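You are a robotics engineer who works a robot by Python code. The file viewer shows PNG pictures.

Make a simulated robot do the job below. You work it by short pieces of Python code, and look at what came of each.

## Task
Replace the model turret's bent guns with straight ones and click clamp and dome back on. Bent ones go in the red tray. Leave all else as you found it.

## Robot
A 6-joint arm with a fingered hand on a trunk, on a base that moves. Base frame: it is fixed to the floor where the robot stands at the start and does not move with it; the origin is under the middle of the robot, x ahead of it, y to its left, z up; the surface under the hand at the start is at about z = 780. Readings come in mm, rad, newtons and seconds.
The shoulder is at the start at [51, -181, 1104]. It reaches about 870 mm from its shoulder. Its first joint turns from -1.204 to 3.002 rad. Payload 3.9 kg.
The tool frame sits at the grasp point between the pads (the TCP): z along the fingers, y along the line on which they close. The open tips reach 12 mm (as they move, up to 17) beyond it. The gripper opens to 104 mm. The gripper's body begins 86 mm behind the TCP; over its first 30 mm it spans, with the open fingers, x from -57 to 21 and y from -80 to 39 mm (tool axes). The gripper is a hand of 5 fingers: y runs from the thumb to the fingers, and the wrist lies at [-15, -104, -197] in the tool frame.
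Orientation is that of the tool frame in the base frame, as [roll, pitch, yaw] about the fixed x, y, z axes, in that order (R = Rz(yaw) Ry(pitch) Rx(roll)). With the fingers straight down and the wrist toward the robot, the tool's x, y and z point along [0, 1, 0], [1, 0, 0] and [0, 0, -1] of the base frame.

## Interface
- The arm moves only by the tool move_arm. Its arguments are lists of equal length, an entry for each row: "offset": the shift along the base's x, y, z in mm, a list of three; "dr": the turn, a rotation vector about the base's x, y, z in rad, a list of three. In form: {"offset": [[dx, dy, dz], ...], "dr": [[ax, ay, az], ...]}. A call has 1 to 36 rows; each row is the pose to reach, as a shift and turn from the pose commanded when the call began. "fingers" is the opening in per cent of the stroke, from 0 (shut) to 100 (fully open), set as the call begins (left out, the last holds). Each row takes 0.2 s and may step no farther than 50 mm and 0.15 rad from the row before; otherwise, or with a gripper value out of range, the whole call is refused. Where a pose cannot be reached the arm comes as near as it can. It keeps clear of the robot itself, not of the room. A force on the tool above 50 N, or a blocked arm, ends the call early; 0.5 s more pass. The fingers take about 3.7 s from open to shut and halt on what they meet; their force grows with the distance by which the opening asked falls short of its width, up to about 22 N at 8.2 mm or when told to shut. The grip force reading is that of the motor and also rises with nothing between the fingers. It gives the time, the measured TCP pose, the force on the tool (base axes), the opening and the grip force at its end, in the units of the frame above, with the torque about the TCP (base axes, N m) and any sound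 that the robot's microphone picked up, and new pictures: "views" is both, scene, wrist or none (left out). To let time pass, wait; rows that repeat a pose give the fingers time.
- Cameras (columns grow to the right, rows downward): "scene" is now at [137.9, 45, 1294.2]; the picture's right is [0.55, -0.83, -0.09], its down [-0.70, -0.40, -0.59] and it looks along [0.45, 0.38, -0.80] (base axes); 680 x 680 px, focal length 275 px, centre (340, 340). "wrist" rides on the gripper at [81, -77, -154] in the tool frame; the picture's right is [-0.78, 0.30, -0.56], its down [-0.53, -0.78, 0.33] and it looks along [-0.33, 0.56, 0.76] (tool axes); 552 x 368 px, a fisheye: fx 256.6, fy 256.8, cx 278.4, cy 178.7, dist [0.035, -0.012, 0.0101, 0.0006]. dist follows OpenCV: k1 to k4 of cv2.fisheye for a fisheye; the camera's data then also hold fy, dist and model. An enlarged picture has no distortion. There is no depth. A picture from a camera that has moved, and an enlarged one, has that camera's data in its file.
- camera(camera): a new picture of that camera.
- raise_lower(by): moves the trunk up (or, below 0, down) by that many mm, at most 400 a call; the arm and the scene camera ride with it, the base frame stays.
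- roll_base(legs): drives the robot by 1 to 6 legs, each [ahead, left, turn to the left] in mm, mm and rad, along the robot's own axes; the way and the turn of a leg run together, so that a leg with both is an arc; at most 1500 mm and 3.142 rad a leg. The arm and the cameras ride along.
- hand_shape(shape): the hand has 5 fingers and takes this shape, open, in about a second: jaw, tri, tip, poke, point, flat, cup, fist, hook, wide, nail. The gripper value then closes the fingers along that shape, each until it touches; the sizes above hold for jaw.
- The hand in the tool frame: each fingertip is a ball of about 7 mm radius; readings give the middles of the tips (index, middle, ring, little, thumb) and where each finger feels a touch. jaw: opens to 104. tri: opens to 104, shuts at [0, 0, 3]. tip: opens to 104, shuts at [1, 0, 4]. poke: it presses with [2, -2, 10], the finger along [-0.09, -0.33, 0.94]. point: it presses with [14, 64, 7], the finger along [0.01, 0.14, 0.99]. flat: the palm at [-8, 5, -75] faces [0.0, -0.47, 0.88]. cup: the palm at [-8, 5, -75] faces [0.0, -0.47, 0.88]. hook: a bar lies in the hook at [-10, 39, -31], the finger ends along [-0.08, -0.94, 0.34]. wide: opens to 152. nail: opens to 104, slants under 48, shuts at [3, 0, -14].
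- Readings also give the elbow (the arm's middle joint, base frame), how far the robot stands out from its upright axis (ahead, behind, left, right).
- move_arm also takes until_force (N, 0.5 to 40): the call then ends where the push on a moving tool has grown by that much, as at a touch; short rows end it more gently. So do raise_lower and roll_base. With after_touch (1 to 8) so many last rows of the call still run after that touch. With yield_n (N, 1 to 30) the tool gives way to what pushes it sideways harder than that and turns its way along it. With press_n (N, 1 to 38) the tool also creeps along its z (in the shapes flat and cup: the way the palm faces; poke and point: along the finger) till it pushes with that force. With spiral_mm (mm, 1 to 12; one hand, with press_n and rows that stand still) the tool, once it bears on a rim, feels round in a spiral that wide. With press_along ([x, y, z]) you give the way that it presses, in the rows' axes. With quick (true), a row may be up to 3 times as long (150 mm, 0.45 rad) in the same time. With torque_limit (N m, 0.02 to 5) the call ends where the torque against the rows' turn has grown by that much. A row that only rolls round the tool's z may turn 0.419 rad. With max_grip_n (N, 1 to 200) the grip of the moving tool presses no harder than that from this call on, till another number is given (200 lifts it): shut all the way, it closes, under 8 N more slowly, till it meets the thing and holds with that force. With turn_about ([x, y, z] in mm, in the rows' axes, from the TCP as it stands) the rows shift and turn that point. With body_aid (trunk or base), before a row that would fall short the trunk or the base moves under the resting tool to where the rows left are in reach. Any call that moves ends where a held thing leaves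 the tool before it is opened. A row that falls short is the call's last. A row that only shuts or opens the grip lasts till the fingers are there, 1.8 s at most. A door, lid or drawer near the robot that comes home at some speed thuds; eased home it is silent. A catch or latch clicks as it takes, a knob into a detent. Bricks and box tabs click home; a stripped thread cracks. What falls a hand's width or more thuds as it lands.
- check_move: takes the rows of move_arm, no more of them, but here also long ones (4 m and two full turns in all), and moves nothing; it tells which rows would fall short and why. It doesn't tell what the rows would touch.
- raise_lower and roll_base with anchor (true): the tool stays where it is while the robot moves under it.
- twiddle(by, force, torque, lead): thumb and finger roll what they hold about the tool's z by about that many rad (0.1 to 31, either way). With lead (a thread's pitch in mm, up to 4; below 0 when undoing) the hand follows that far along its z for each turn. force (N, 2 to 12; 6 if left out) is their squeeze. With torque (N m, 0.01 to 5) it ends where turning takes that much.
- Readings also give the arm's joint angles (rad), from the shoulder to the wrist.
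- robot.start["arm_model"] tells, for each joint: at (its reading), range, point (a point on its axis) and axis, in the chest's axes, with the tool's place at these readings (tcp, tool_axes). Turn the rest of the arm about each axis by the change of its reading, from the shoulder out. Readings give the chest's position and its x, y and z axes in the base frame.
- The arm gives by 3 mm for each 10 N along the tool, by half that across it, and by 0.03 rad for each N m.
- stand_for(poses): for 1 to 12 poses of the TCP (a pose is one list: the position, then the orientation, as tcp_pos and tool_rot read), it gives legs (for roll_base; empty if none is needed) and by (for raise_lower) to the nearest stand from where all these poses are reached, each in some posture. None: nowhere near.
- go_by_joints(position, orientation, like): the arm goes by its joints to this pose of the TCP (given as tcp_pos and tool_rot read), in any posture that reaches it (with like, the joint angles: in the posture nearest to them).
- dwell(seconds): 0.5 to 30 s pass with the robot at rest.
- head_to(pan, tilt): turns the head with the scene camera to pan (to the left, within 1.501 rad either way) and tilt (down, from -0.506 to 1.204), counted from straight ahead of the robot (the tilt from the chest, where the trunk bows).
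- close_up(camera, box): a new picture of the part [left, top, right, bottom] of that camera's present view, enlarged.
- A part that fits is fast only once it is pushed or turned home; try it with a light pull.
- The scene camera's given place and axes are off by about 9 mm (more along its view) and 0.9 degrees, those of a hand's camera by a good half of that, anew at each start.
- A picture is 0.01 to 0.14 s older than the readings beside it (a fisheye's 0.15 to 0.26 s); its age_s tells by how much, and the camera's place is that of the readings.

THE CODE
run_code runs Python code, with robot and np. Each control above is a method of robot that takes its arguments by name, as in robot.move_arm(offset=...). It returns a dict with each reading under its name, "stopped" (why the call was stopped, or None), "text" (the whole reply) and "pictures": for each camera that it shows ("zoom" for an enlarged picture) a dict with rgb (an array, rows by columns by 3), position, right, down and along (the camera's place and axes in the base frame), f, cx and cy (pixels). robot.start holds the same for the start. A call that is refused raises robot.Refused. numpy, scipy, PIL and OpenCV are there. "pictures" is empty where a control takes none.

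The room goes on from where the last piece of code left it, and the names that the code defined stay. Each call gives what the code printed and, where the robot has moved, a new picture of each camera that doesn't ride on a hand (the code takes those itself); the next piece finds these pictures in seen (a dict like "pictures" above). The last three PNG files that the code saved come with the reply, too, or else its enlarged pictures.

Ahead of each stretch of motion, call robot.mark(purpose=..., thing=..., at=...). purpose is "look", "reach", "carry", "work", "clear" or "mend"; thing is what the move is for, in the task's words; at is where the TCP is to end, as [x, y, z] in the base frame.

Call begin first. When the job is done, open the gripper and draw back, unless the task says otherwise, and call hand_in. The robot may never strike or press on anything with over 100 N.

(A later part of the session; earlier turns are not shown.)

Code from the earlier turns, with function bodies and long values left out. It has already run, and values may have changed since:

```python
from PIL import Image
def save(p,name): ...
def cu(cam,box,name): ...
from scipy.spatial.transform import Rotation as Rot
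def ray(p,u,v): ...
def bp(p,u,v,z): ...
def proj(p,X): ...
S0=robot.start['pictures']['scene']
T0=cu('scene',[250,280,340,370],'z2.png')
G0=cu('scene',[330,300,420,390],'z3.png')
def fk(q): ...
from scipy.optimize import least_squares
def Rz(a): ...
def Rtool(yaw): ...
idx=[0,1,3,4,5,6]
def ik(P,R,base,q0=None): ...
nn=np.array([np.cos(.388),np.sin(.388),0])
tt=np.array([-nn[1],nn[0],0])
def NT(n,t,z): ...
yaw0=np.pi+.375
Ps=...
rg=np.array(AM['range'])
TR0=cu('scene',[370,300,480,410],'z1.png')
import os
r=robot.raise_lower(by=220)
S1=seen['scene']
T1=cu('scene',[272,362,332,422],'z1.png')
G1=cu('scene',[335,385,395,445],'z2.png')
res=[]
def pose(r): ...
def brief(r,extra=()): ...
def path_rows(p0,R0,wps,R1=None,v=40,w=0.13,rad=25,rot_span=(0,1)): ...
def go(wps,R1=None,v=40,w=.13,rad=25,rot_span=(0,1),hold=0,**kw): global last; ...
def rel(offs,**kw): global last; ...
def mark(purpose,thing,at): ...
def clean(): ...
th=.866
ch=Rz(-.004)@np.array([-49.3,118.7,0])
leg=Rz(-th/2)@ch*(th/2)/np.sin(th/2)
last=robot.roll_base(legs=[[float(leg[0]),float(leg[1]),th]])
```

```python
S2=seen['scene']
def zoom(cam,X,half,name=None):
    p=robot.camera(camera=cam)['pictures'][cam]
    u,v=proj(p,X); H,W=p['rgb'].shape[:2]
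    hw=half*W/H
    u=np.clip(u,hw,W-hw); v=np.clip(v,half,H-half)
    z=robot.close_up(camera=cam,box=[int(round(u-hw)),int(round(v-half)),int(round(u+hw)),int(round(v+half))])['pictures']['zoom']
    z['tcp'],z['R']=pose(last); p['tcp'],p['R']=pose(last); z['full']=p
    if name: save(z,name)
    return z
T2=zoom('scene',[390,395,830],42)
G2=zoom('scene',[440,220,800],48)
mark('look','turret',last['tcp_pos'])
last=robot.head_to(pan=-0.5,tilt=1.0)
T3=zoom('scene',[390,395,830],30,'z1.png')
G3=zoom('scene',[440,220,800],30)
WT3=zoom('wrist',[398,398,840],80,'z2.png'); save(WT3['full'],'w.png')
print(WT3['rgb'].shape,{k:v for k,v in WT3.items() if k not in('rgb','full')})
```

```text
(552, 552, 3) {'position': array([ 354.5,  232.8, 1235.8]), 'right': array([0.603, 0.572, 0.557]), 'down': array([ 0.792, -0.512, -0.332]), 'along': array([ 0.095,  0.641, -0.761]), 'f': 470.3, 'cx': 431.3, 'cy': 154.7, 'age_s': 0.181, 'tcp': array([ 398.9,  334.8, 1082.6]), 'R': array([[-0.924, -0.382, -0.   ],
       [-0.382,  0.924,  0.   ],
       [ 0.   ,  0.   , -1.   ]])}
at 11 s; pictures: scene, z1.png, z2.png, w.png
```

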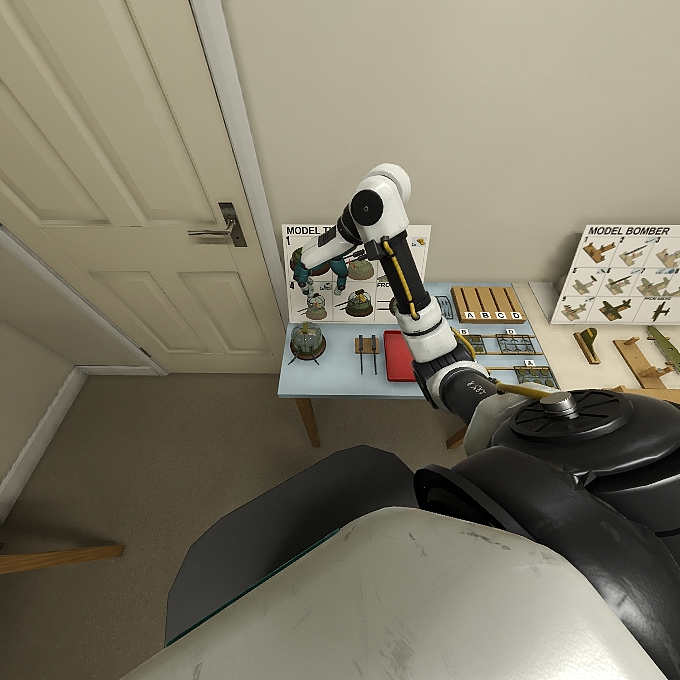

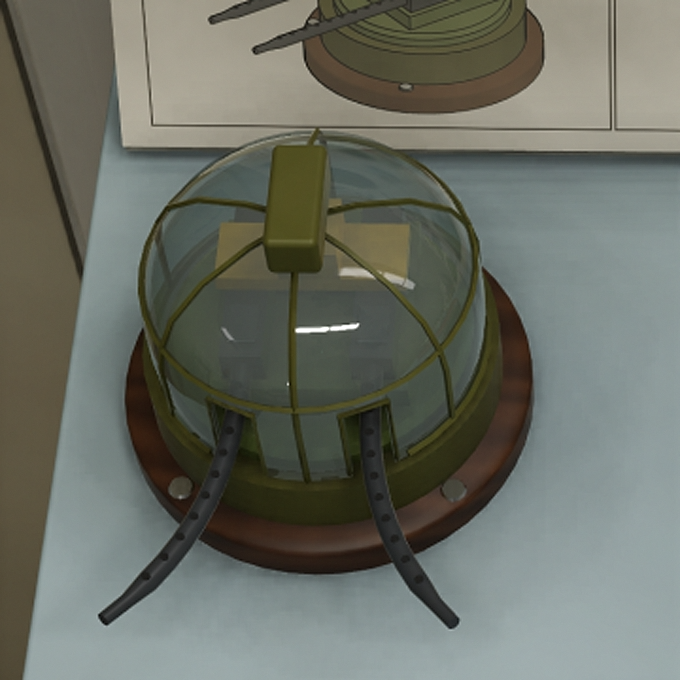

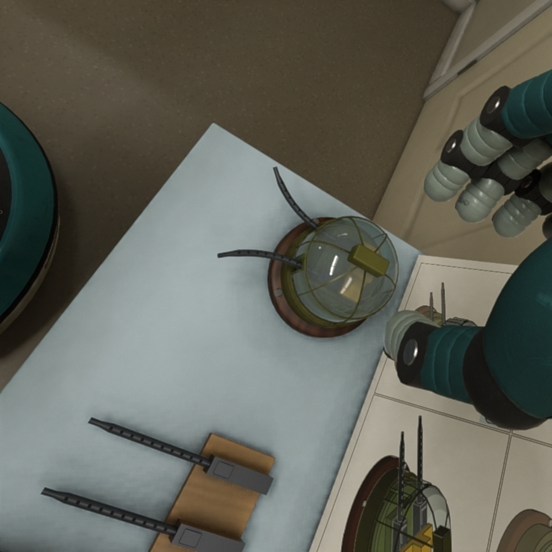

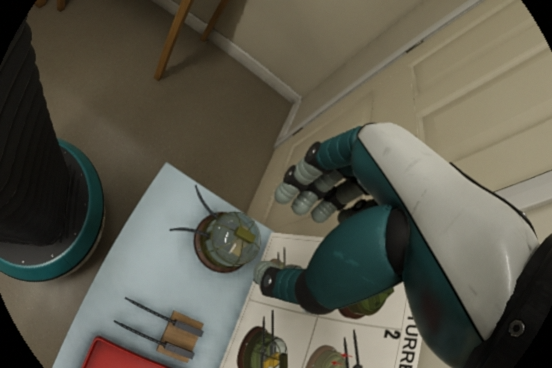

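```python
print(last['text'])
WT3b=zoom('wrist',[385,392,835],36,'z1.png')
WG3=zoom('wrist',[440,220,800],45,'z2.png')
p0,R0=pose(last)
WF3=zoom('wrist',p0,65,'z3.png')
SF3=zoom('scene',p0,35)
for i in range(3):
    r=robot.camera(camera='wrist'); print(r['pictures']['wrist']['position'],r.get('tcp_pos'))
```

```text
time: 11.2
tcp_pos: [398.9, 334.8, 1082.6]
tool_rot: [-3.142, 0.0, -2.75]
wrist_force: [-0.3, 0.8, 0.1]
wrist_torque: [0.02, -0.04, 0.01]
finger_gap: 41.4
grasp_force: 0.0
shape: jaw
fingertips: [[6.2, 28.0, 3.6], [-11.2, 27.7, 5.1], [-27.5, 28.7, -0.2], [-41.2, 31.3, -11.7], [0.2, -29.4, 2.6]]
joint angles: [0.471, 0.403, 0.0, 2.072, 1.072, -1.948, -0.476]
elbow: [301.1, 61.5, 1073.1]
trunk travel left (down, up): [-434.0, 23.0]
robot x, y, heading: [-53.8, 122.4, 0.888]
stands out: [519.0, 320.0, 287.0, 381.0]
chest position: [-68.2, 97.7, 1330.8]
chest axes: [[0.6342, 0.7732, -0.0029], [-0.7732, 0.6342, 0.0027], [0.0039, 0.0005, 1.0]]
head pan, tilt: [-0.497, 0.998]
[ 354.5  232.8 1235.8] None
[ 354.5  232.8 1235.8] None
[ 354.5  232.8 1235.8] None
at 11 s; pictures: z1.png, z2.png, z3.png
```

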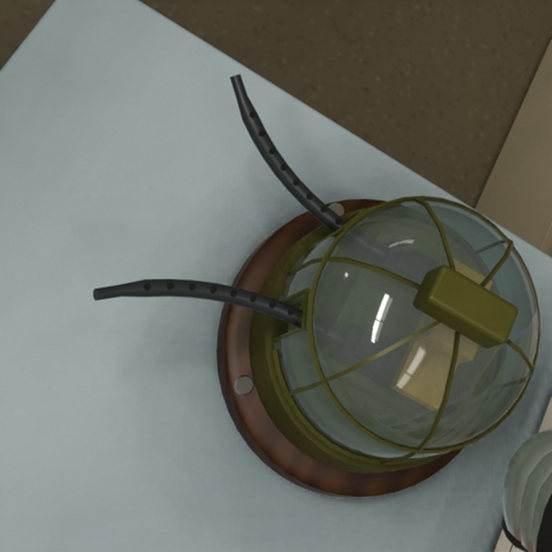

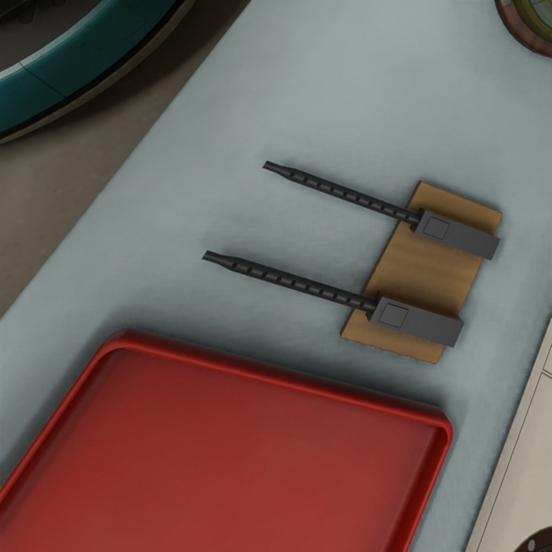

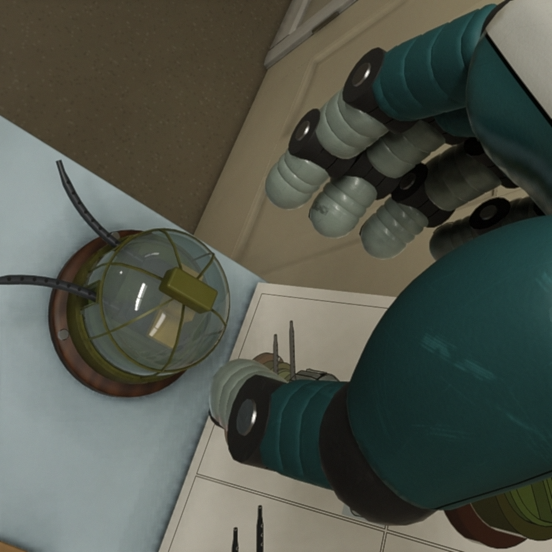

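```python
import cv2
def draw(p,pts,name,rad=None,lines=(),scale=1):
    im=p['rgb'].copy()
    if scale!=1: im=cv2.resize(im,None,fx=scale,fy=scale,interpolation=cv2.INTER_CUBIC)
    def q(X): return tuple(int(round(((x+.5)*scale-.5)*16)) for x in proj(p,X))
    for X in pts:
        rr=3 if rad is None else rad*scale*p['f']/((np.array(X)-p['position'])@p['along'])
        cv2.circle(im,q(X),int(rr*16),(255,0,0),1,cv2.LINE_AA,4)
    for A,B in lines: cv2.line(im,q(A),q(B),(255,0,255),1,cv2.LINE_AA,4)
    Image.fromarray(im).save(name)
def tips(r):
    p,R=pose(r); return [p+R@np.array(x) for x in r['fingertips']]
tips3=tips(last)
draw(SF3,tips3,'z1.png',7); draw(WF3,tips3,'z2.png',7,scale=2); save(G3,'z3.png')
```

```text
at 11 s; pictures: z1.png, z2.png, z3.png
```

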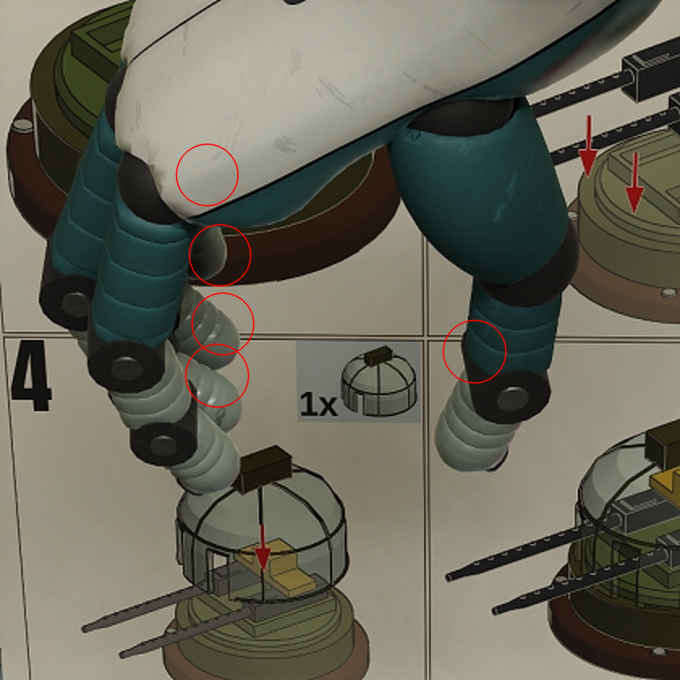

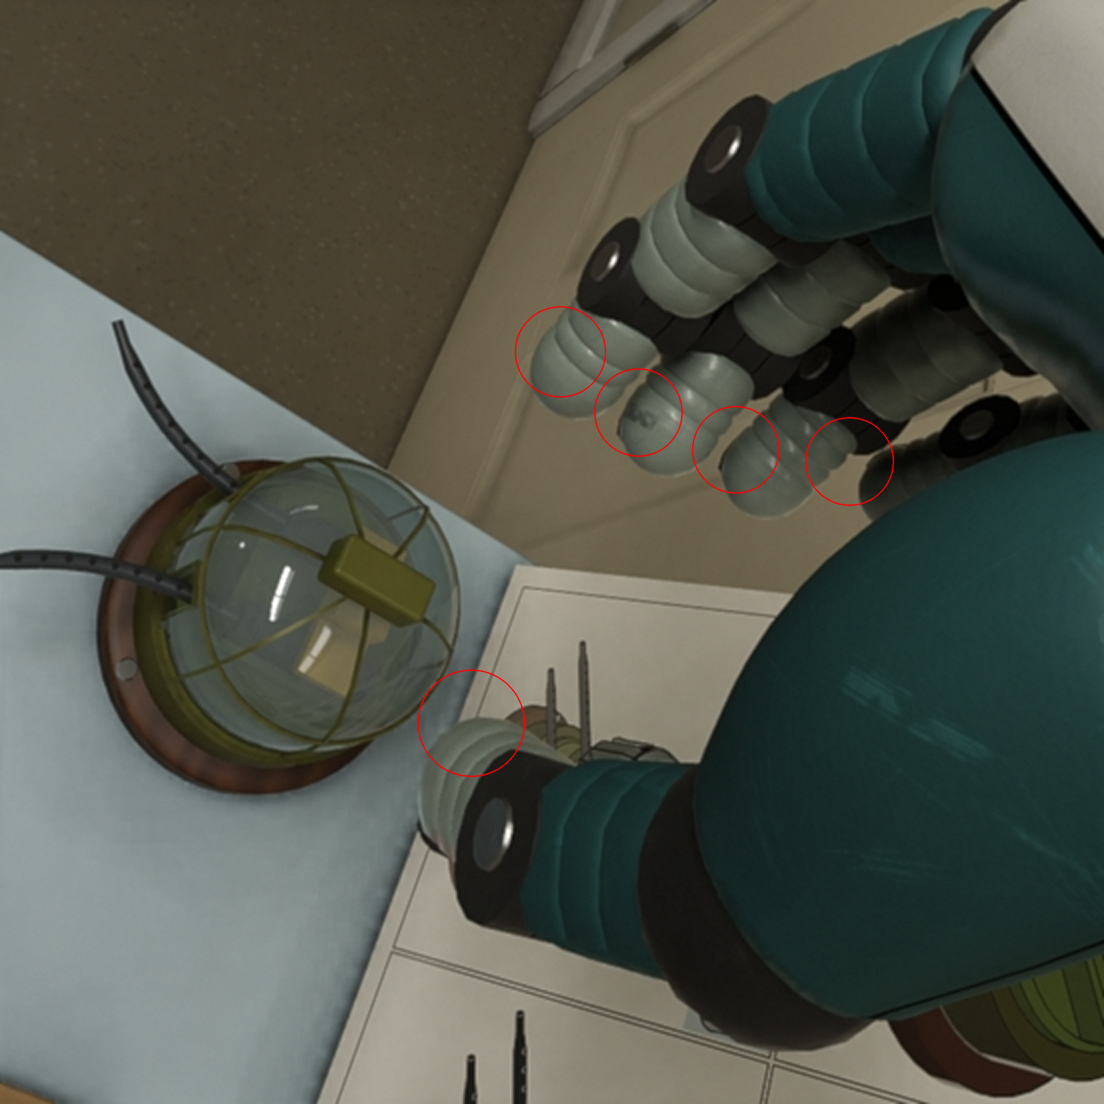

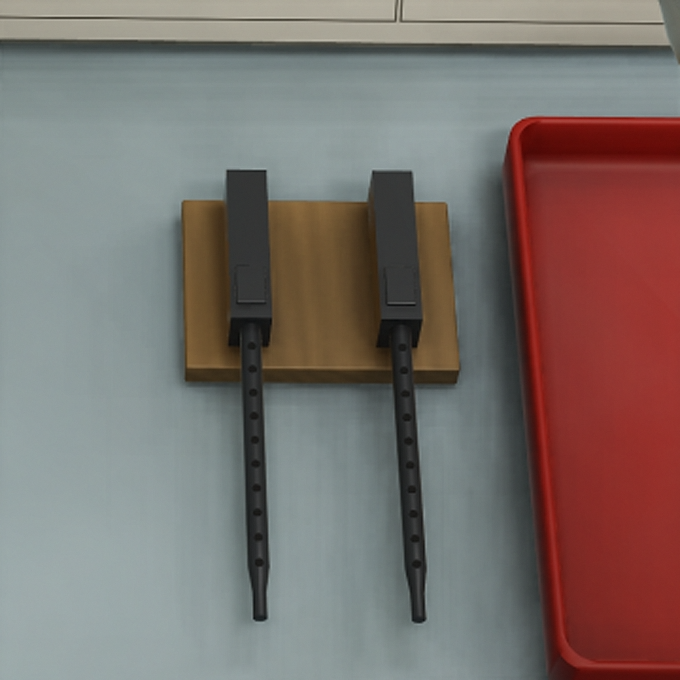

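```python
clean(); save(T2,'z1.png'); save(G2,'z2.png')
```

```text
at 11 s; pictures: z1.png, z2.png
```

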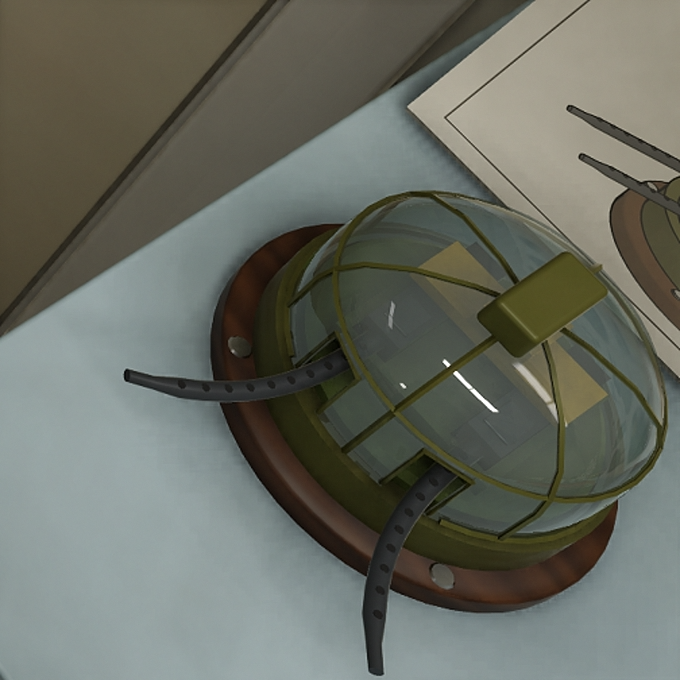

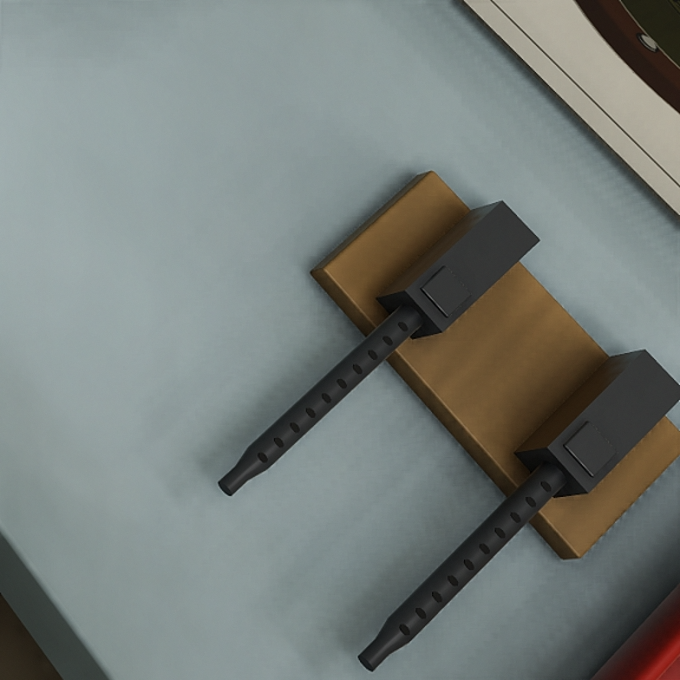

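```python
OBS=[]  # (picture, cam, group, name, u, v, sigma)
def add(p,cam,grp,sig=1.5,**k):
    for n,(u,v) in k.items(): OBS.append((p,cam,grp,n,u,v,sig))
add(T0,'s',0,tipL=(56,503),tipR=(346,542),scL=(196,423),scR=(418,449)); add(T0,'s',0,3,hd=(281,160))
add(T1,'s',1,tipL=(83,571),tipR=(414,638),scR=(474,501)); add(T1,'s',1,3,hd=(355,184))
add(T2,'s',2,tipL=(127,375),tipR=(376,672),scL=(239,346),scR=(443,575)); add(T2,'s',2,3,hd=(552,295))
add(T3,'s',3,tipL=(104,620),tipR=(453,624),scL=(180,487),scR=(454,489)); add(T3,'s',3,3,hd=(296,195))
add(WT3b,'w',4,tipL=(236,76),tipR=(95,294),scL=(336,209),scR=(243,384)); add(WT3b,'w',4,3,hd=(473,301))
def gun(p,c,g,L,R,rest):
    for pre,pts in (('L',L),('R',R),('rest',rest)):
        add(p,c,g,**{pre+n:x for n,x in zip(('BL','BR','FR','FL','tip'),pts) if x})
gun(G0,'s',0,[(241,163),(277,165),(252,289),(215,286),(182,549)],[(372,175),(408,177),(390,304),(352,301),(330,569)],[(207,191),(444,213),(425,357),(177,331)])
gun(G1,'s',1,[(249,109),(289,115),(259,269),(218,263),(177,581)],[(395,135),(435,141),(411,296),(369,290),(340,613)],[(207,132),(473,179),(447,356),(170,306)])
gun(G2,'s',2,[(501,201),(540,239),(441,332),(404,291),(225,489)],[(644,350),None,(587,493),(546,447),(368,664)],[(431,171),None,(579,558),(323,268)])
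gun(G3,'s',3,[(226,170),(266,170),(272,318),(230,318),(260,617)],[(373,171),(413,171),(423,319),(381,319),(419,619)],[(182,201),(447,203),(460,370),(186,367)])
gun(WG3,'w',4,[(500,238),(492,260),(416,232),(425,210),(264,164)],[(463,321),(453,347),(371,321),(382,297),(204,255)],[(503,211),(438,362),(341,336),(421,181)])
FIX=[]  # (picture, cam, group, X, u, v, sigma)
for i,uv in ((0,(209,463)),(1,(211,404)),(2,(209,339)),(4,(469,441))): FIX.append((SF3,'s',3,tips3[i],*uv,4 if i<4 else 7))
for i,uv in ((0,(288.5,186)),(1,(333,214)),(2,(382.5,236))): FIX.append((WF3,'w',None,tips3[i],*uv,2))
def corr(p,e,g=None):
    q=dict(p); M=np.array([p['right'],p['down'],p['along']]).T
    U,_,V=np.linalg.svd(M); M=U@V
    pos=np.array(p['position'])+M@e[:3]; M2=M@Rot.from_rotvec(e[3:6]).as_matrix()
    if g is not None:
        pos=pos+g[:3]; M2=Rot.from_rotvec(g[3:6]).as_matrix()@M2
    q['position']=pos; q['right'],q['down'],q['along']=M2.T; q['f']=p['f']*(1+e[6])
    if 'fy' in p: q['fy']=p['fy']*(1+e[6])
    return q
def tri(rays):
    A=np.zeros((3,3)); b=np.zeros(3)
    for o,d in rays: M=np.eye(3)-np.outer(d,d); A+=M; b+=M@o
    return np.linalg.solve(A,b)
GS={0:(3,.004),1:(3,.004),2:(1,.003)}
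EXTRA=[]
def bundle(verbose=True):
    global ES,EW,PT,GE
    names=sorted({o[3] for o in OBS if sum(x[3]==o[3] for x in OBS)>1}); grps=sorted({o[2] for o in OBS})
    obs=[o for o in OBS if o[3] in names]
    X0=[tri([ray(o[0],o[4],o[5]) for o in obs if o[3]==n]) for n in names]
    x0=np.r_[np.zeros(14+6*len(grps)),np.ravel(X0)]
    def unpack(x):
        return x[:7],x[7:14],{g:x[14+6*i:20+6*i] for i,g in enumerate(grps)},dict(zip(names,x[14+6*len(grps):].reshape(-1,3)))
    def f(x):
        es,ew,ge,P=unpack(x); r=[]; cache={}
        def cam(p,c,g):
            k=(id(p),g)
            if k not in cache: cache[k]=corr(p,es if c=='s' else ew,ge.get(g))
            return cache[k]
        for p,c,g,n,u,v,s in obs: r+=list((proj(cam(p,c,g),P[n])-[u,v])/s)
        for p,c,g,X,u,v,s in FIX: r+=list((proj(cam(p,c,g),X)-[u,v])/s)
        r+=list(es/[8,8,12,.014,.014,.014,.01])+list(ew/[5,5,7,.008,.008,.008,.01])
        for g in grps:
            a,b=GS.get(g,(.4,.001)); r+=list(ge[g]/[a,a,min(a,1),min(b,.001),min(b,.001),b])
        for fn in EXTRA: r+=list(fn(P))
        return np.array(r)
    s=least_squares(f,x0,x_scale='jac',loss='soft_l1')
    ES,EW,GE,PT=unpack(s.x); sd=np.sqrt(np.diag(np.linalg.inv(s.jac.T@s.jac))); sds=unpack(sd)
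    print('rms',np.sqrt(np.mean(s.fun**2)),'\nES',ES,sds[0],'\nEW',EW,sds[1])
    if verbose:
        for g in grps: print(g,GE[g])
        for n in names: print(n,PT[n],sds[3][n])
        print('fix',s.fun[2*len(obs):2*len(obs)+2*len(FIX)])
EXTRA.append(lambda P:[(P[a+b][2]-P['LBL'][2])/.2 for a in 'LR' for b in ('BL','BR','FR','FL')]+[(P['scL'][2]-P['scR'][2])/.2])
bundle(); clean()
```

```text
rms 0.4096264611729818 
ES [ 1.949 -9.995 16.189  0.02  -0.003  0.003 -0.   ] [2.285 1.89  3.323 0.003 0.004 0.002 0.004] 
EW [-3.125 -1.571 16.344  0.     0.004  0.006  0.002] [1.077 1.031 3.432 0.005 0.004 0.004 0.008]
0 [-0.121  0.187  0.039  0.     0.     0.   ]
1 [ 0.262  0.292  0.061  0.    -0.     0.   ]
2 [-0.183  0.086 -0.169  0.     0.    -0.   ]
3 [ 0.02  -0.036  0.014 -0.    -0.     0.   ]
4 [-0.038  0.044 -0.025  0.     0.    -0.   ]
LBL [506.85  278.388 805.389] [2.633 1.565 3.673]
LBR [511.239 268.362 805.382] [2.661 1.55  3.676]
LFL [462.12  260.943 805.387] [2.405 1.461 3.673]
LFR [466.329 250.945 805.372] [2.428 1.444 3.675]
Ltip [384.139 224.748 800.652] [2.05  1.285 3.638]
RBL [521.406 241.08  805.409] [2.717 1.51  3.679]
RBR [525.672 231.046 805.417] [2.756 1.512 3.679]
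RFL [476.77  223.795 805.382] [2.489 1.409 3.677]
RFR [480.984 213.718 805.377] [2.515 1.401 3.679]
Rtip [398.547 187.379 801.243] [2.166 1.258 3.729]
hd [427.735 417.523 875.881] [2.171 1.881 3.343]
restBL [503.391 289.293 789.235] [2.725 1.621 3.881]
restBR [530.652 220.892 788.978] [3.146 1.591 4.406]
restFL [452.932 269.481 788.83 ] [2.423 1.484 3.816]
restFR [479.445 200.964 789.511] [2.656 1.399 3.977]
scL [379.74  438.305 794.153] [1.917 1.786 3.331]
scR [406.375 370.044 794.168] [2.006 1.591 3.332]
tipL [319.043 421.526 835.698] [1.619 1.622 3.089]
tipR [349.672 341.116 836.059] [1.686 1.429 3.089]
fix [-0.763 -0.201  0.278  1.194  0.057 -0.047  0.081 -0.635  0.154 -1.014
 -1.     1.205  0.636  0.098]
at 11 s; pictures: none, as the robot has not moved
```

```python
YAW=.372; nn=np.array([np.cos(YAW),np.sin(YAW),0]); tt=np.array([-nn[1],nn[0],0]); RT=Rtool(np.pi+YAW); Z=np.array([0,0,1.])
def nt(P): return np.array([P@nn,P@tt,P[2]])
c0=corr(S0,ES,GE[0])
for n,(u,v) in dict(tblFL=(243,384),tblBL=(283,305),tblFR=(679,447),sheetR=(449,317)).items(): print(n,nt(bp(c0,u,v,780)))
c=corr(T3,ES,GE[3]); print('sheet',nt(bp(c,122,148,780)),nt(bp(c,600,152,780)))
c=corr(TR0,ES,GE[0]); print('tray',[nt(bp(c,u,v,800)) for u,v in [(170,118),(523,150),(540,570),(124,512)]])
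for n in PT: print(n,nt(PT[n]))
H=PT['hd'].copy()
mark('reach','dome',H-2*Z)
last=robot.hand_shape(shape='tri'); brief(last)
go([H+[0,0,70]],RT,fingers=32)
WT4=zoom('wrist',H-30*Z-20*nn,62,'z1.png'); WG4=zoom('wrist',[465,235,800],60,'z2.png'); save(WT4['full'],'w.png')
```

```text
tblFL [387.137 304.589 780.   ]
tblBL [625.819 295.429 780.   ]
tblFR [ 395.119 -470.074  780.   ]
sheetR [ 635.012 -122.575  780.   ]
sheet [637.31 302.27 780.  ] [637.104 161.887 780.   ]
tray [array([595.717,  -4.348, 800.   ]), array([ 596.012, -129.391,  800.   ]), array([ 427.863, -128.608,  800.   ]), array([428.04 ,  -3.929, 800.   ])]
LBL [573.371  75.117 805.389]
LBR [573.816  64.182 805.382]
LFL [525.359  75.124 805.387]
LFR [525.646  64.28  805.372]
Ltip [439.556  69.75  800.652]
RBL [573.371  35.07  805.409]
RBR [573.697  24.173 805.417]
RFL [525.505  35.192 805.382]
RFR [525.768  24.273 805.377]
Rtip [439.395  29.699 801.243]
hd [550.24  233.493 875.881]
restBL [574.112  86.534 789.235]
restBR [574.646  12.902 788.978]
restFL [519.903  86.417 788.83 ]
restFR [519.699  12.95  789.511]
scL [513.081 270.298 794.153]
scR [513.083 197.025 794.168]
tipL [450.437 276.73  835.698]
tipR [449.744 190.686 836.059]
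t 12.1 tcp [ 398.9  334.7 1082.6] nt [493.3 166.8] rot [-3.142, 0.0, -2.75] F [-0.1, -0.6, -0.2] T [-0.01, 0.02, -0.02] gap 95.8 grip 0.1 stop None
    fingertips: [[7.6, 56.6, 2.7], [-7.4, 59.3, 3.5], [-25.3, -7.7, -52.0], [-35.6, -8.1, -58.5], [-0.6, -59.2, 3.3]]
t 14.4 tcp [428.7 416.  946.2] nt [550.6 231.7] rot [-3.141, -0.003, -2.763] F [-0.8, -0.2, 0.3] T [0.04, -0.03, 0.02] gap 33.6 grip 0.3 stop None
    fingertips: [[8.6, 23.7, 3.4], [-8.6, 23.7, 4.8], [-25.1, -6.7, -55.1], [-36.3, -8.5, -62.6], [0.5, -24.9, 2.8]]
    joints allow a turn about the tool's z of: [1.047, -0.698]
at 14 s; pictures: scene, z1.png, z2.png, w.png
```

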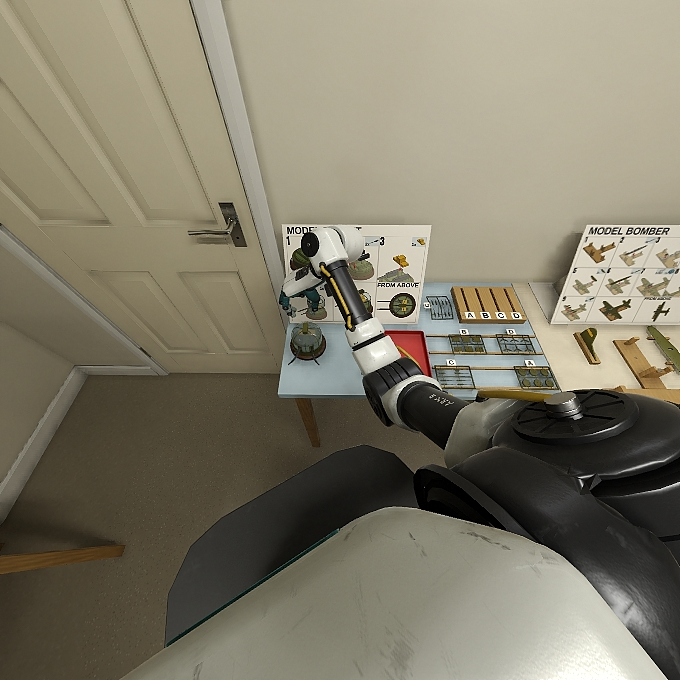

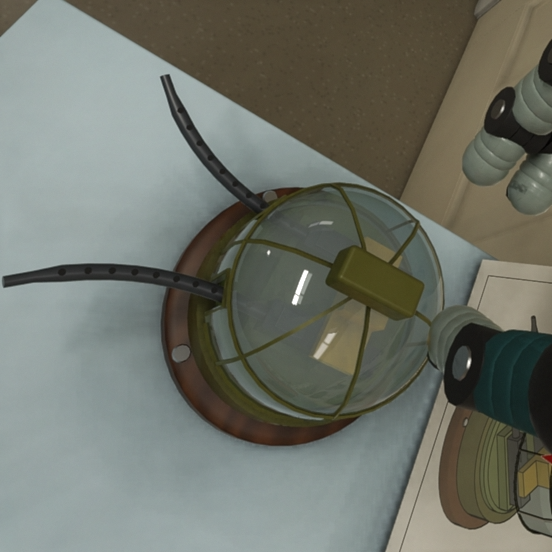

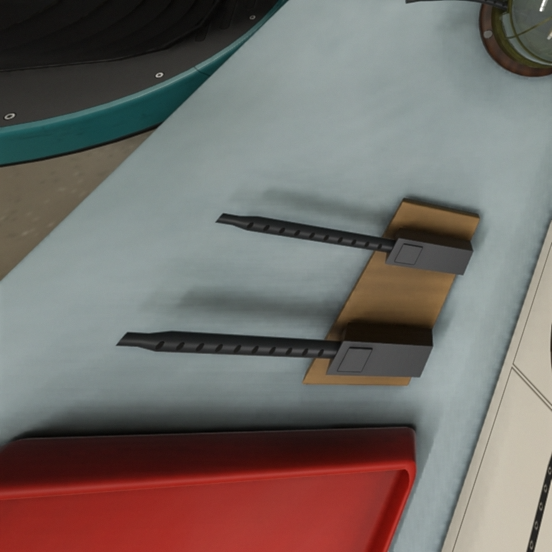

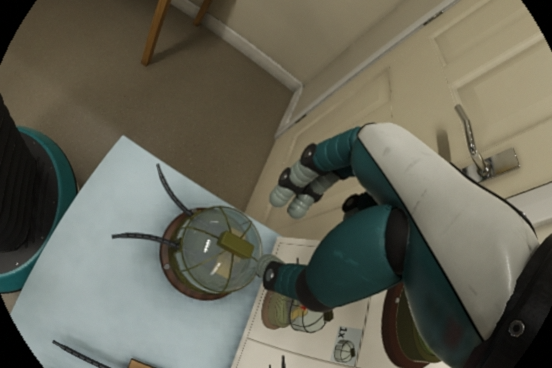

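```python
add(WT4,'w',5,1.,tipL=(166,76),tipR=(3,281),scL=(269,197),scR=(180,353)); add(WT4,'w',5,2.5,hd=(382,279))
gun(WG4,'w',5,[(472,250),(463,274),(385,263),(397,238),(220,218)],[(432,346),(421,377),(326,374),(342,341),(122,339)],[(480,217),(409,385),(304,383),(403,202)])
tips4=tips(last)
for i,uv in ((0,(485,163)),(1,(528,191))): FIX.append((WT4,'w',None,tips4[i],*uv,2))
EXTRA.append(lambda P:[(P['rest'+b][2]-P['restBL'][2])/.3 for b in ('BR','FR','FL')])
bundle(False)
for n in PT: print(n,nt(PT[n]))
print(GE)
ST4=zoom('scene',H+20*Z,40)
print(ST4['position'],T3['position'],last['chest position'],last['robot x, y, heading'])
draw(corr(ST4,ES),tips4+[PT['hd']],'z1.png',7); draw(corr(WT4,EW),tips4+[PT['hd']],'z2.png',7,scale=2); os.remove('w.png')
```

```text
rms 0.4516827591170145 
ES [  0.242 -10.211  17.865   0.02    0.      0.004  -0.002] [2.076 1.804 3.138 0.002 0.003 0.002 0.003] 
EW [-2.348 -1.905 18.219 -0.001  0.002  0.007 -0.002] [0.841 0.759 2.602 0.003 0.003 0.004 0.006]
LBL [572.845  74.427 806.351]
LBR [573.29   63.506 806.342]
LFL [524.876  74.528 806.352]
LFR [525.194  63.72  806.321]
Ltip [439.683  69.329 800.646]
RBL [572.804  34.417 806.377]
RBR [573.192  23.517 806.379]
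RFL [524.959  34.643 806.358]
RFR [525.264  23.765 806.329]
Rtip [439.631  29.261 800.871]
hd [550.062 232.852 876.498]
restBL [573.969  85.777 789.717]
restBR [574.274  12.172 789.736]
restFL [519.551  85.775 789.708]
restFR [519.713  12.337 789.689]
scL [513.165 269.426 794.562]
scR [513.05  196.237 794.59 ]
tipL [450.768 276.32  835.782]
tipR [449.823 190.274 836.341]
{0: array([-0.248, -0.463,  0.388,  0.   , -0.   ,  0.   ]), 1: array([ 0.164,  0.125,  0.078,  0.   , -0.   ,  0.001]), 2: array([ 0.034,  0.156, -0.326, -0.   ,  0.   , -0.   ]), 3: array([ 0.002,  0.002, -0.017, -0.   , -0.   , -0.   ]), 4: array([ 0.107, -0.197,  0.044, -0.001, -0.   , -0.   ]), 5: array([-0.219,  0.258, -0.089,  0.001,  0.001,  0.   ])}
[  17.   143.1 1517.5] [  17.1  142.3 1517.5] [-67.2, 97.4, 1330.4] [-53.8, 122.4, 0.888]
at 14 s; pictures: z1.png, z2.png
```

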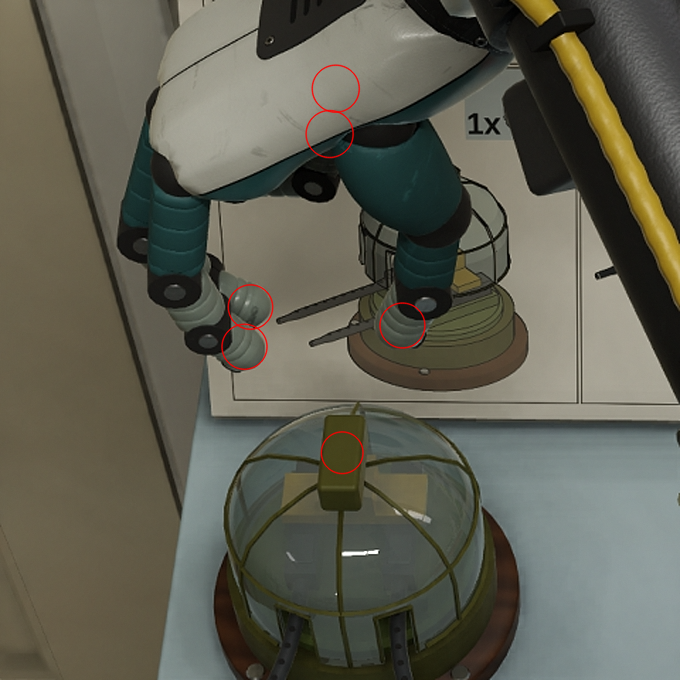

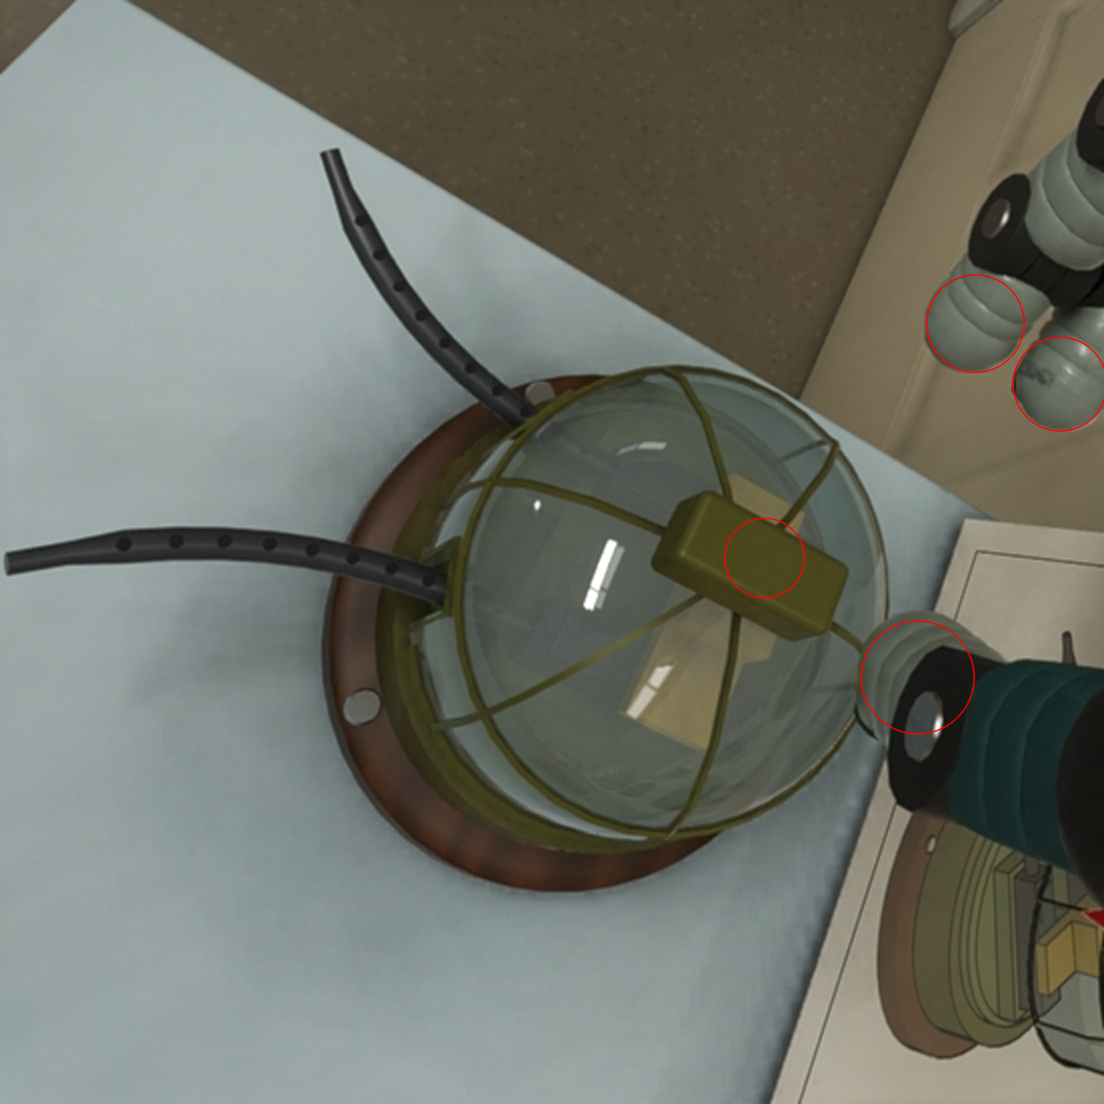

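```python
clean()
HG=NT(549.8,232.8,874.5)
mark('reach','dome',HG)
go([HG],RT,v=20,fingers=23)
def look(X,hw=50,hs=30,pts=(),lines=(),sc=2):
    global W,S
    W=zoom('wrist',X,hw); S=zoom('scene',X,hs)
    W['tips']=S['tips']=tips(last)
    draw(corr(W,EW),pts,'z1.png',lines=lines,scale=sc); draw(corr(S,ES),pts,'z2.png',lines=lines)
    return W,S
W5,S5=look(HG-15*Z,60,32,pts=[PT['hd']])
```

```text
t 15.9 tcp [426.9 416.8 873.2] nt [549.2 233.1] rot [-3.14, 0.002, -2.774] F [0.4, -0.1, 0.1] T [0.02, 0.01, 0.01] gap 24.4 grip 0.1 stop None
    fingertips: [[9.7, 18.2, 4.2], [-8.5, 19.9, 3.4], [-25.1, -6.7, -55.1], [-36.4, -7.6, -62.0], [-0.1, -20.3, 3.0]]
    joints allow a turn about the tool's z of: [1.047, -0.873]
at 16 s; pictures: scene, z1.png, z2.png
```

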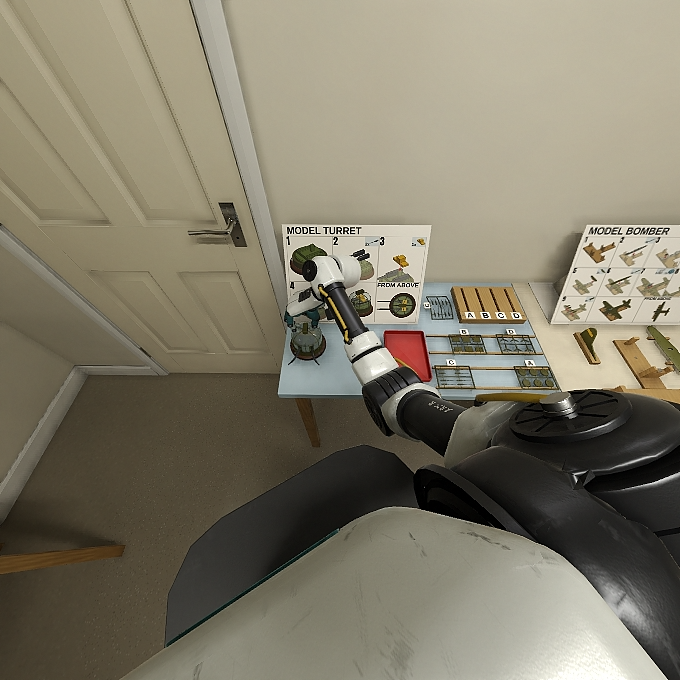

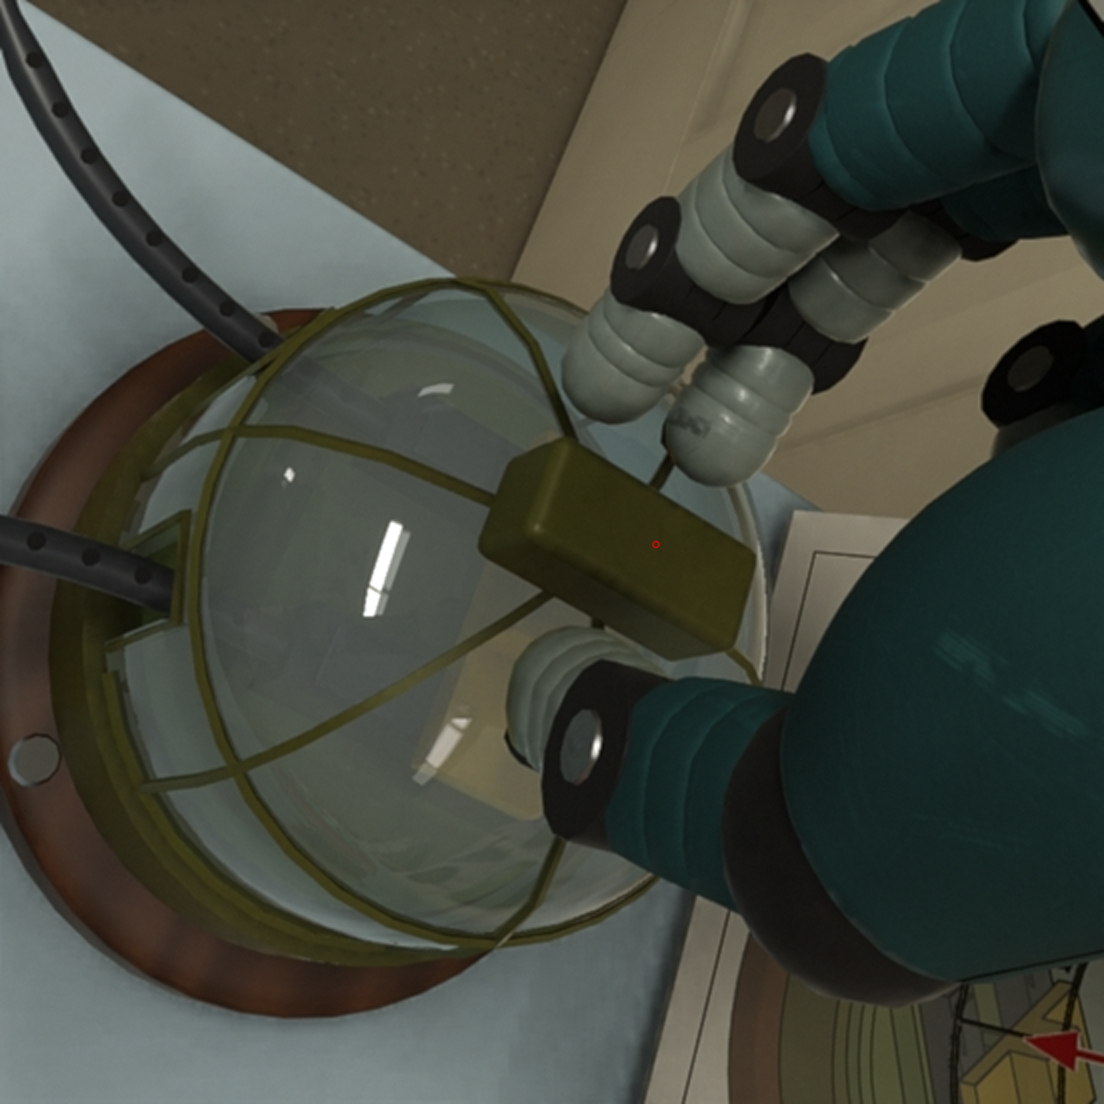

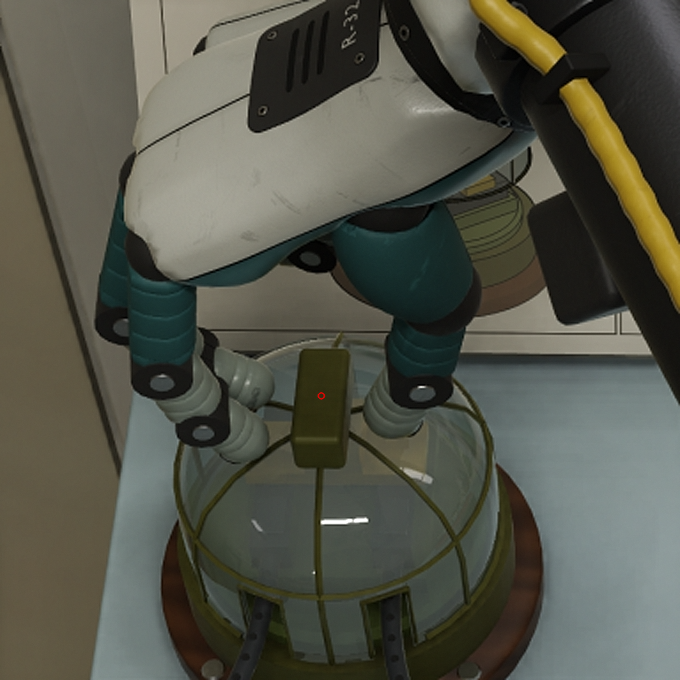

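```python
add(W5,'w',6,1.,scR=(17,380)); add(W5,'w',6,2.5,hd=(326,270))
mark('reach','dome',HG)
rel([[0,0,0]],fingers=0)
dome_grip=last
W6,S6=look(HG-15*Z,60,32,pts=[PT['hd']])
```

```text
t 17.9 tcp [428.7 420.5 877.4] nt [552.2 235.9] rot [3.129, 0.013, -2.779] F [3.2, 5.3, 2.5] T [0.21, -0.04, -0.14] gap 8.2 grip 22.2 stop None
    mean force: [-0.06, 2.94, 2.83]
    fingertips: [[9.0, 7.5, 2.9], [-5.0, 13.0, 5.8], [-25.0, -7.3, -59.7], [-35.6, -7.7, -65.8], [1.9, -15.4, 2.2]]
    touch: [[8.2, 2.8, 2.9], [-1.3, 10.6, 12.9], -, -, [1.5, -9.4, 2.5]]
    joints allow a turn about the tool's z of: [1.047, -0.873]
at 18 s; pictures: scene, z1.png, z2.png
```

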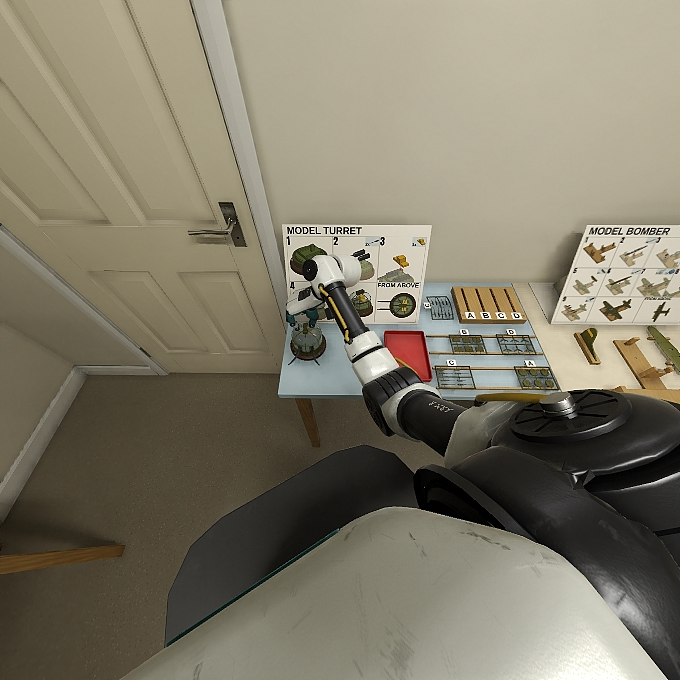

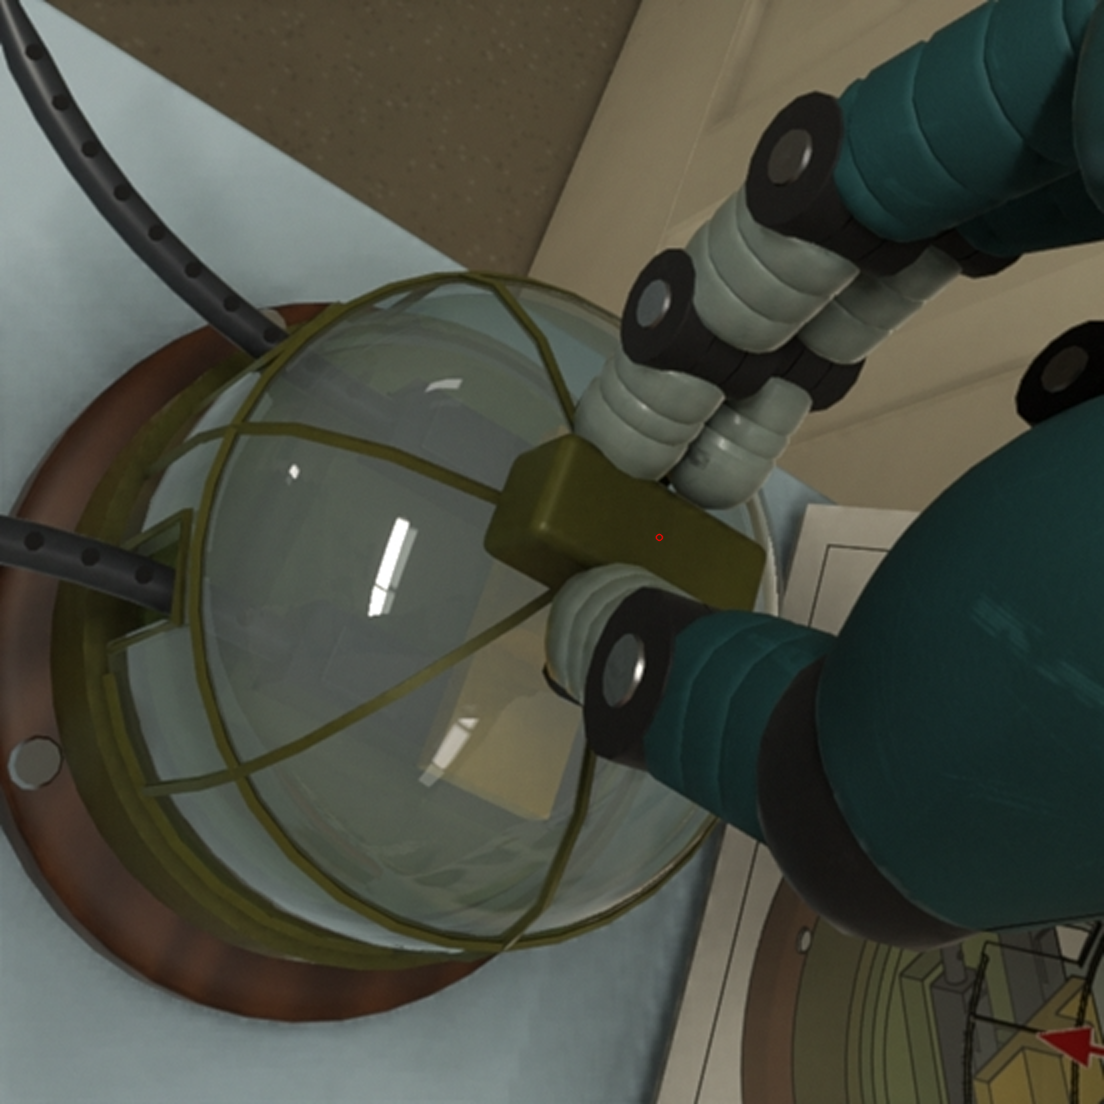

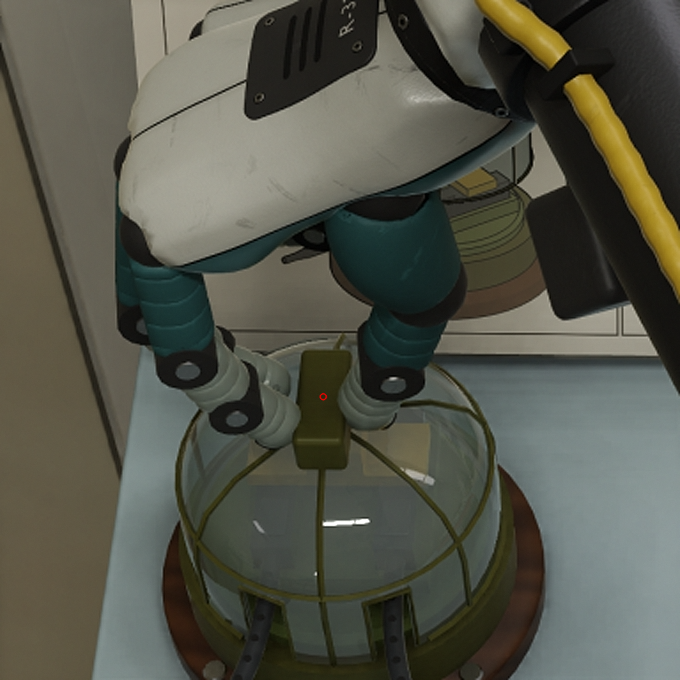

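```python
mark('mend','dome',NT(550,233,877.3))
rel([0*Z,2*Z,4.2*Z+.8*nn],fingers=19)
dome_pre=last
rel([[0,0,0]],fingers=0)
dome_grip=last
W6,S6=look(HG-15*Z,60,32,pts=[PT['hd']])
```

```text
t 20.4 tcp [427.6 417.3 878.1] nt [550.  233.3] rot [3.139, 0.007, -2.776] F [0.5, 0.8, -0.5] T [0.0, -0.02, -0.04] gap 20.2 grip 0.1 stop None
    fingertips: [[9.0, 16.8, 3.8], [-9.3, 17.5, 4.4], [-25.5, -7.1, -54.7], [-37.3, -7.6, -61.7], [0.2, -17.9, 2.9]]
    joints allow a turn about the tool's z of: [1.047, -0.873]
t 21.8 tcp [427.4 416.9 877.9] nt [549.7 233. ] rot [3.141, 0.005, -2.776] F [-0.6, -0.6, -0.2] T [0.0, 0.02, 0.04] gap 6.4 grip 21.6 stop None
    mean force: [0.05, 0.21, 0.26]
    fingertips: [[6.9, 9.0, 4.9], [-7.8, 10.2, 3.9], [-25.1, -7.3, -59.9], [-35.8, -7.6, -66.1], [0.3, -12.4, 2.9]]
    touch: [[7.5, 5.3, 3.2], [-7.9, 5.8, 3.7], -, -, [0.1, -7.8, 2.9]]
    joints allow a turn about the tool's z of: [1.047, -0.873]
at 22 s; pictures: scene, z1.png, z2.png
```

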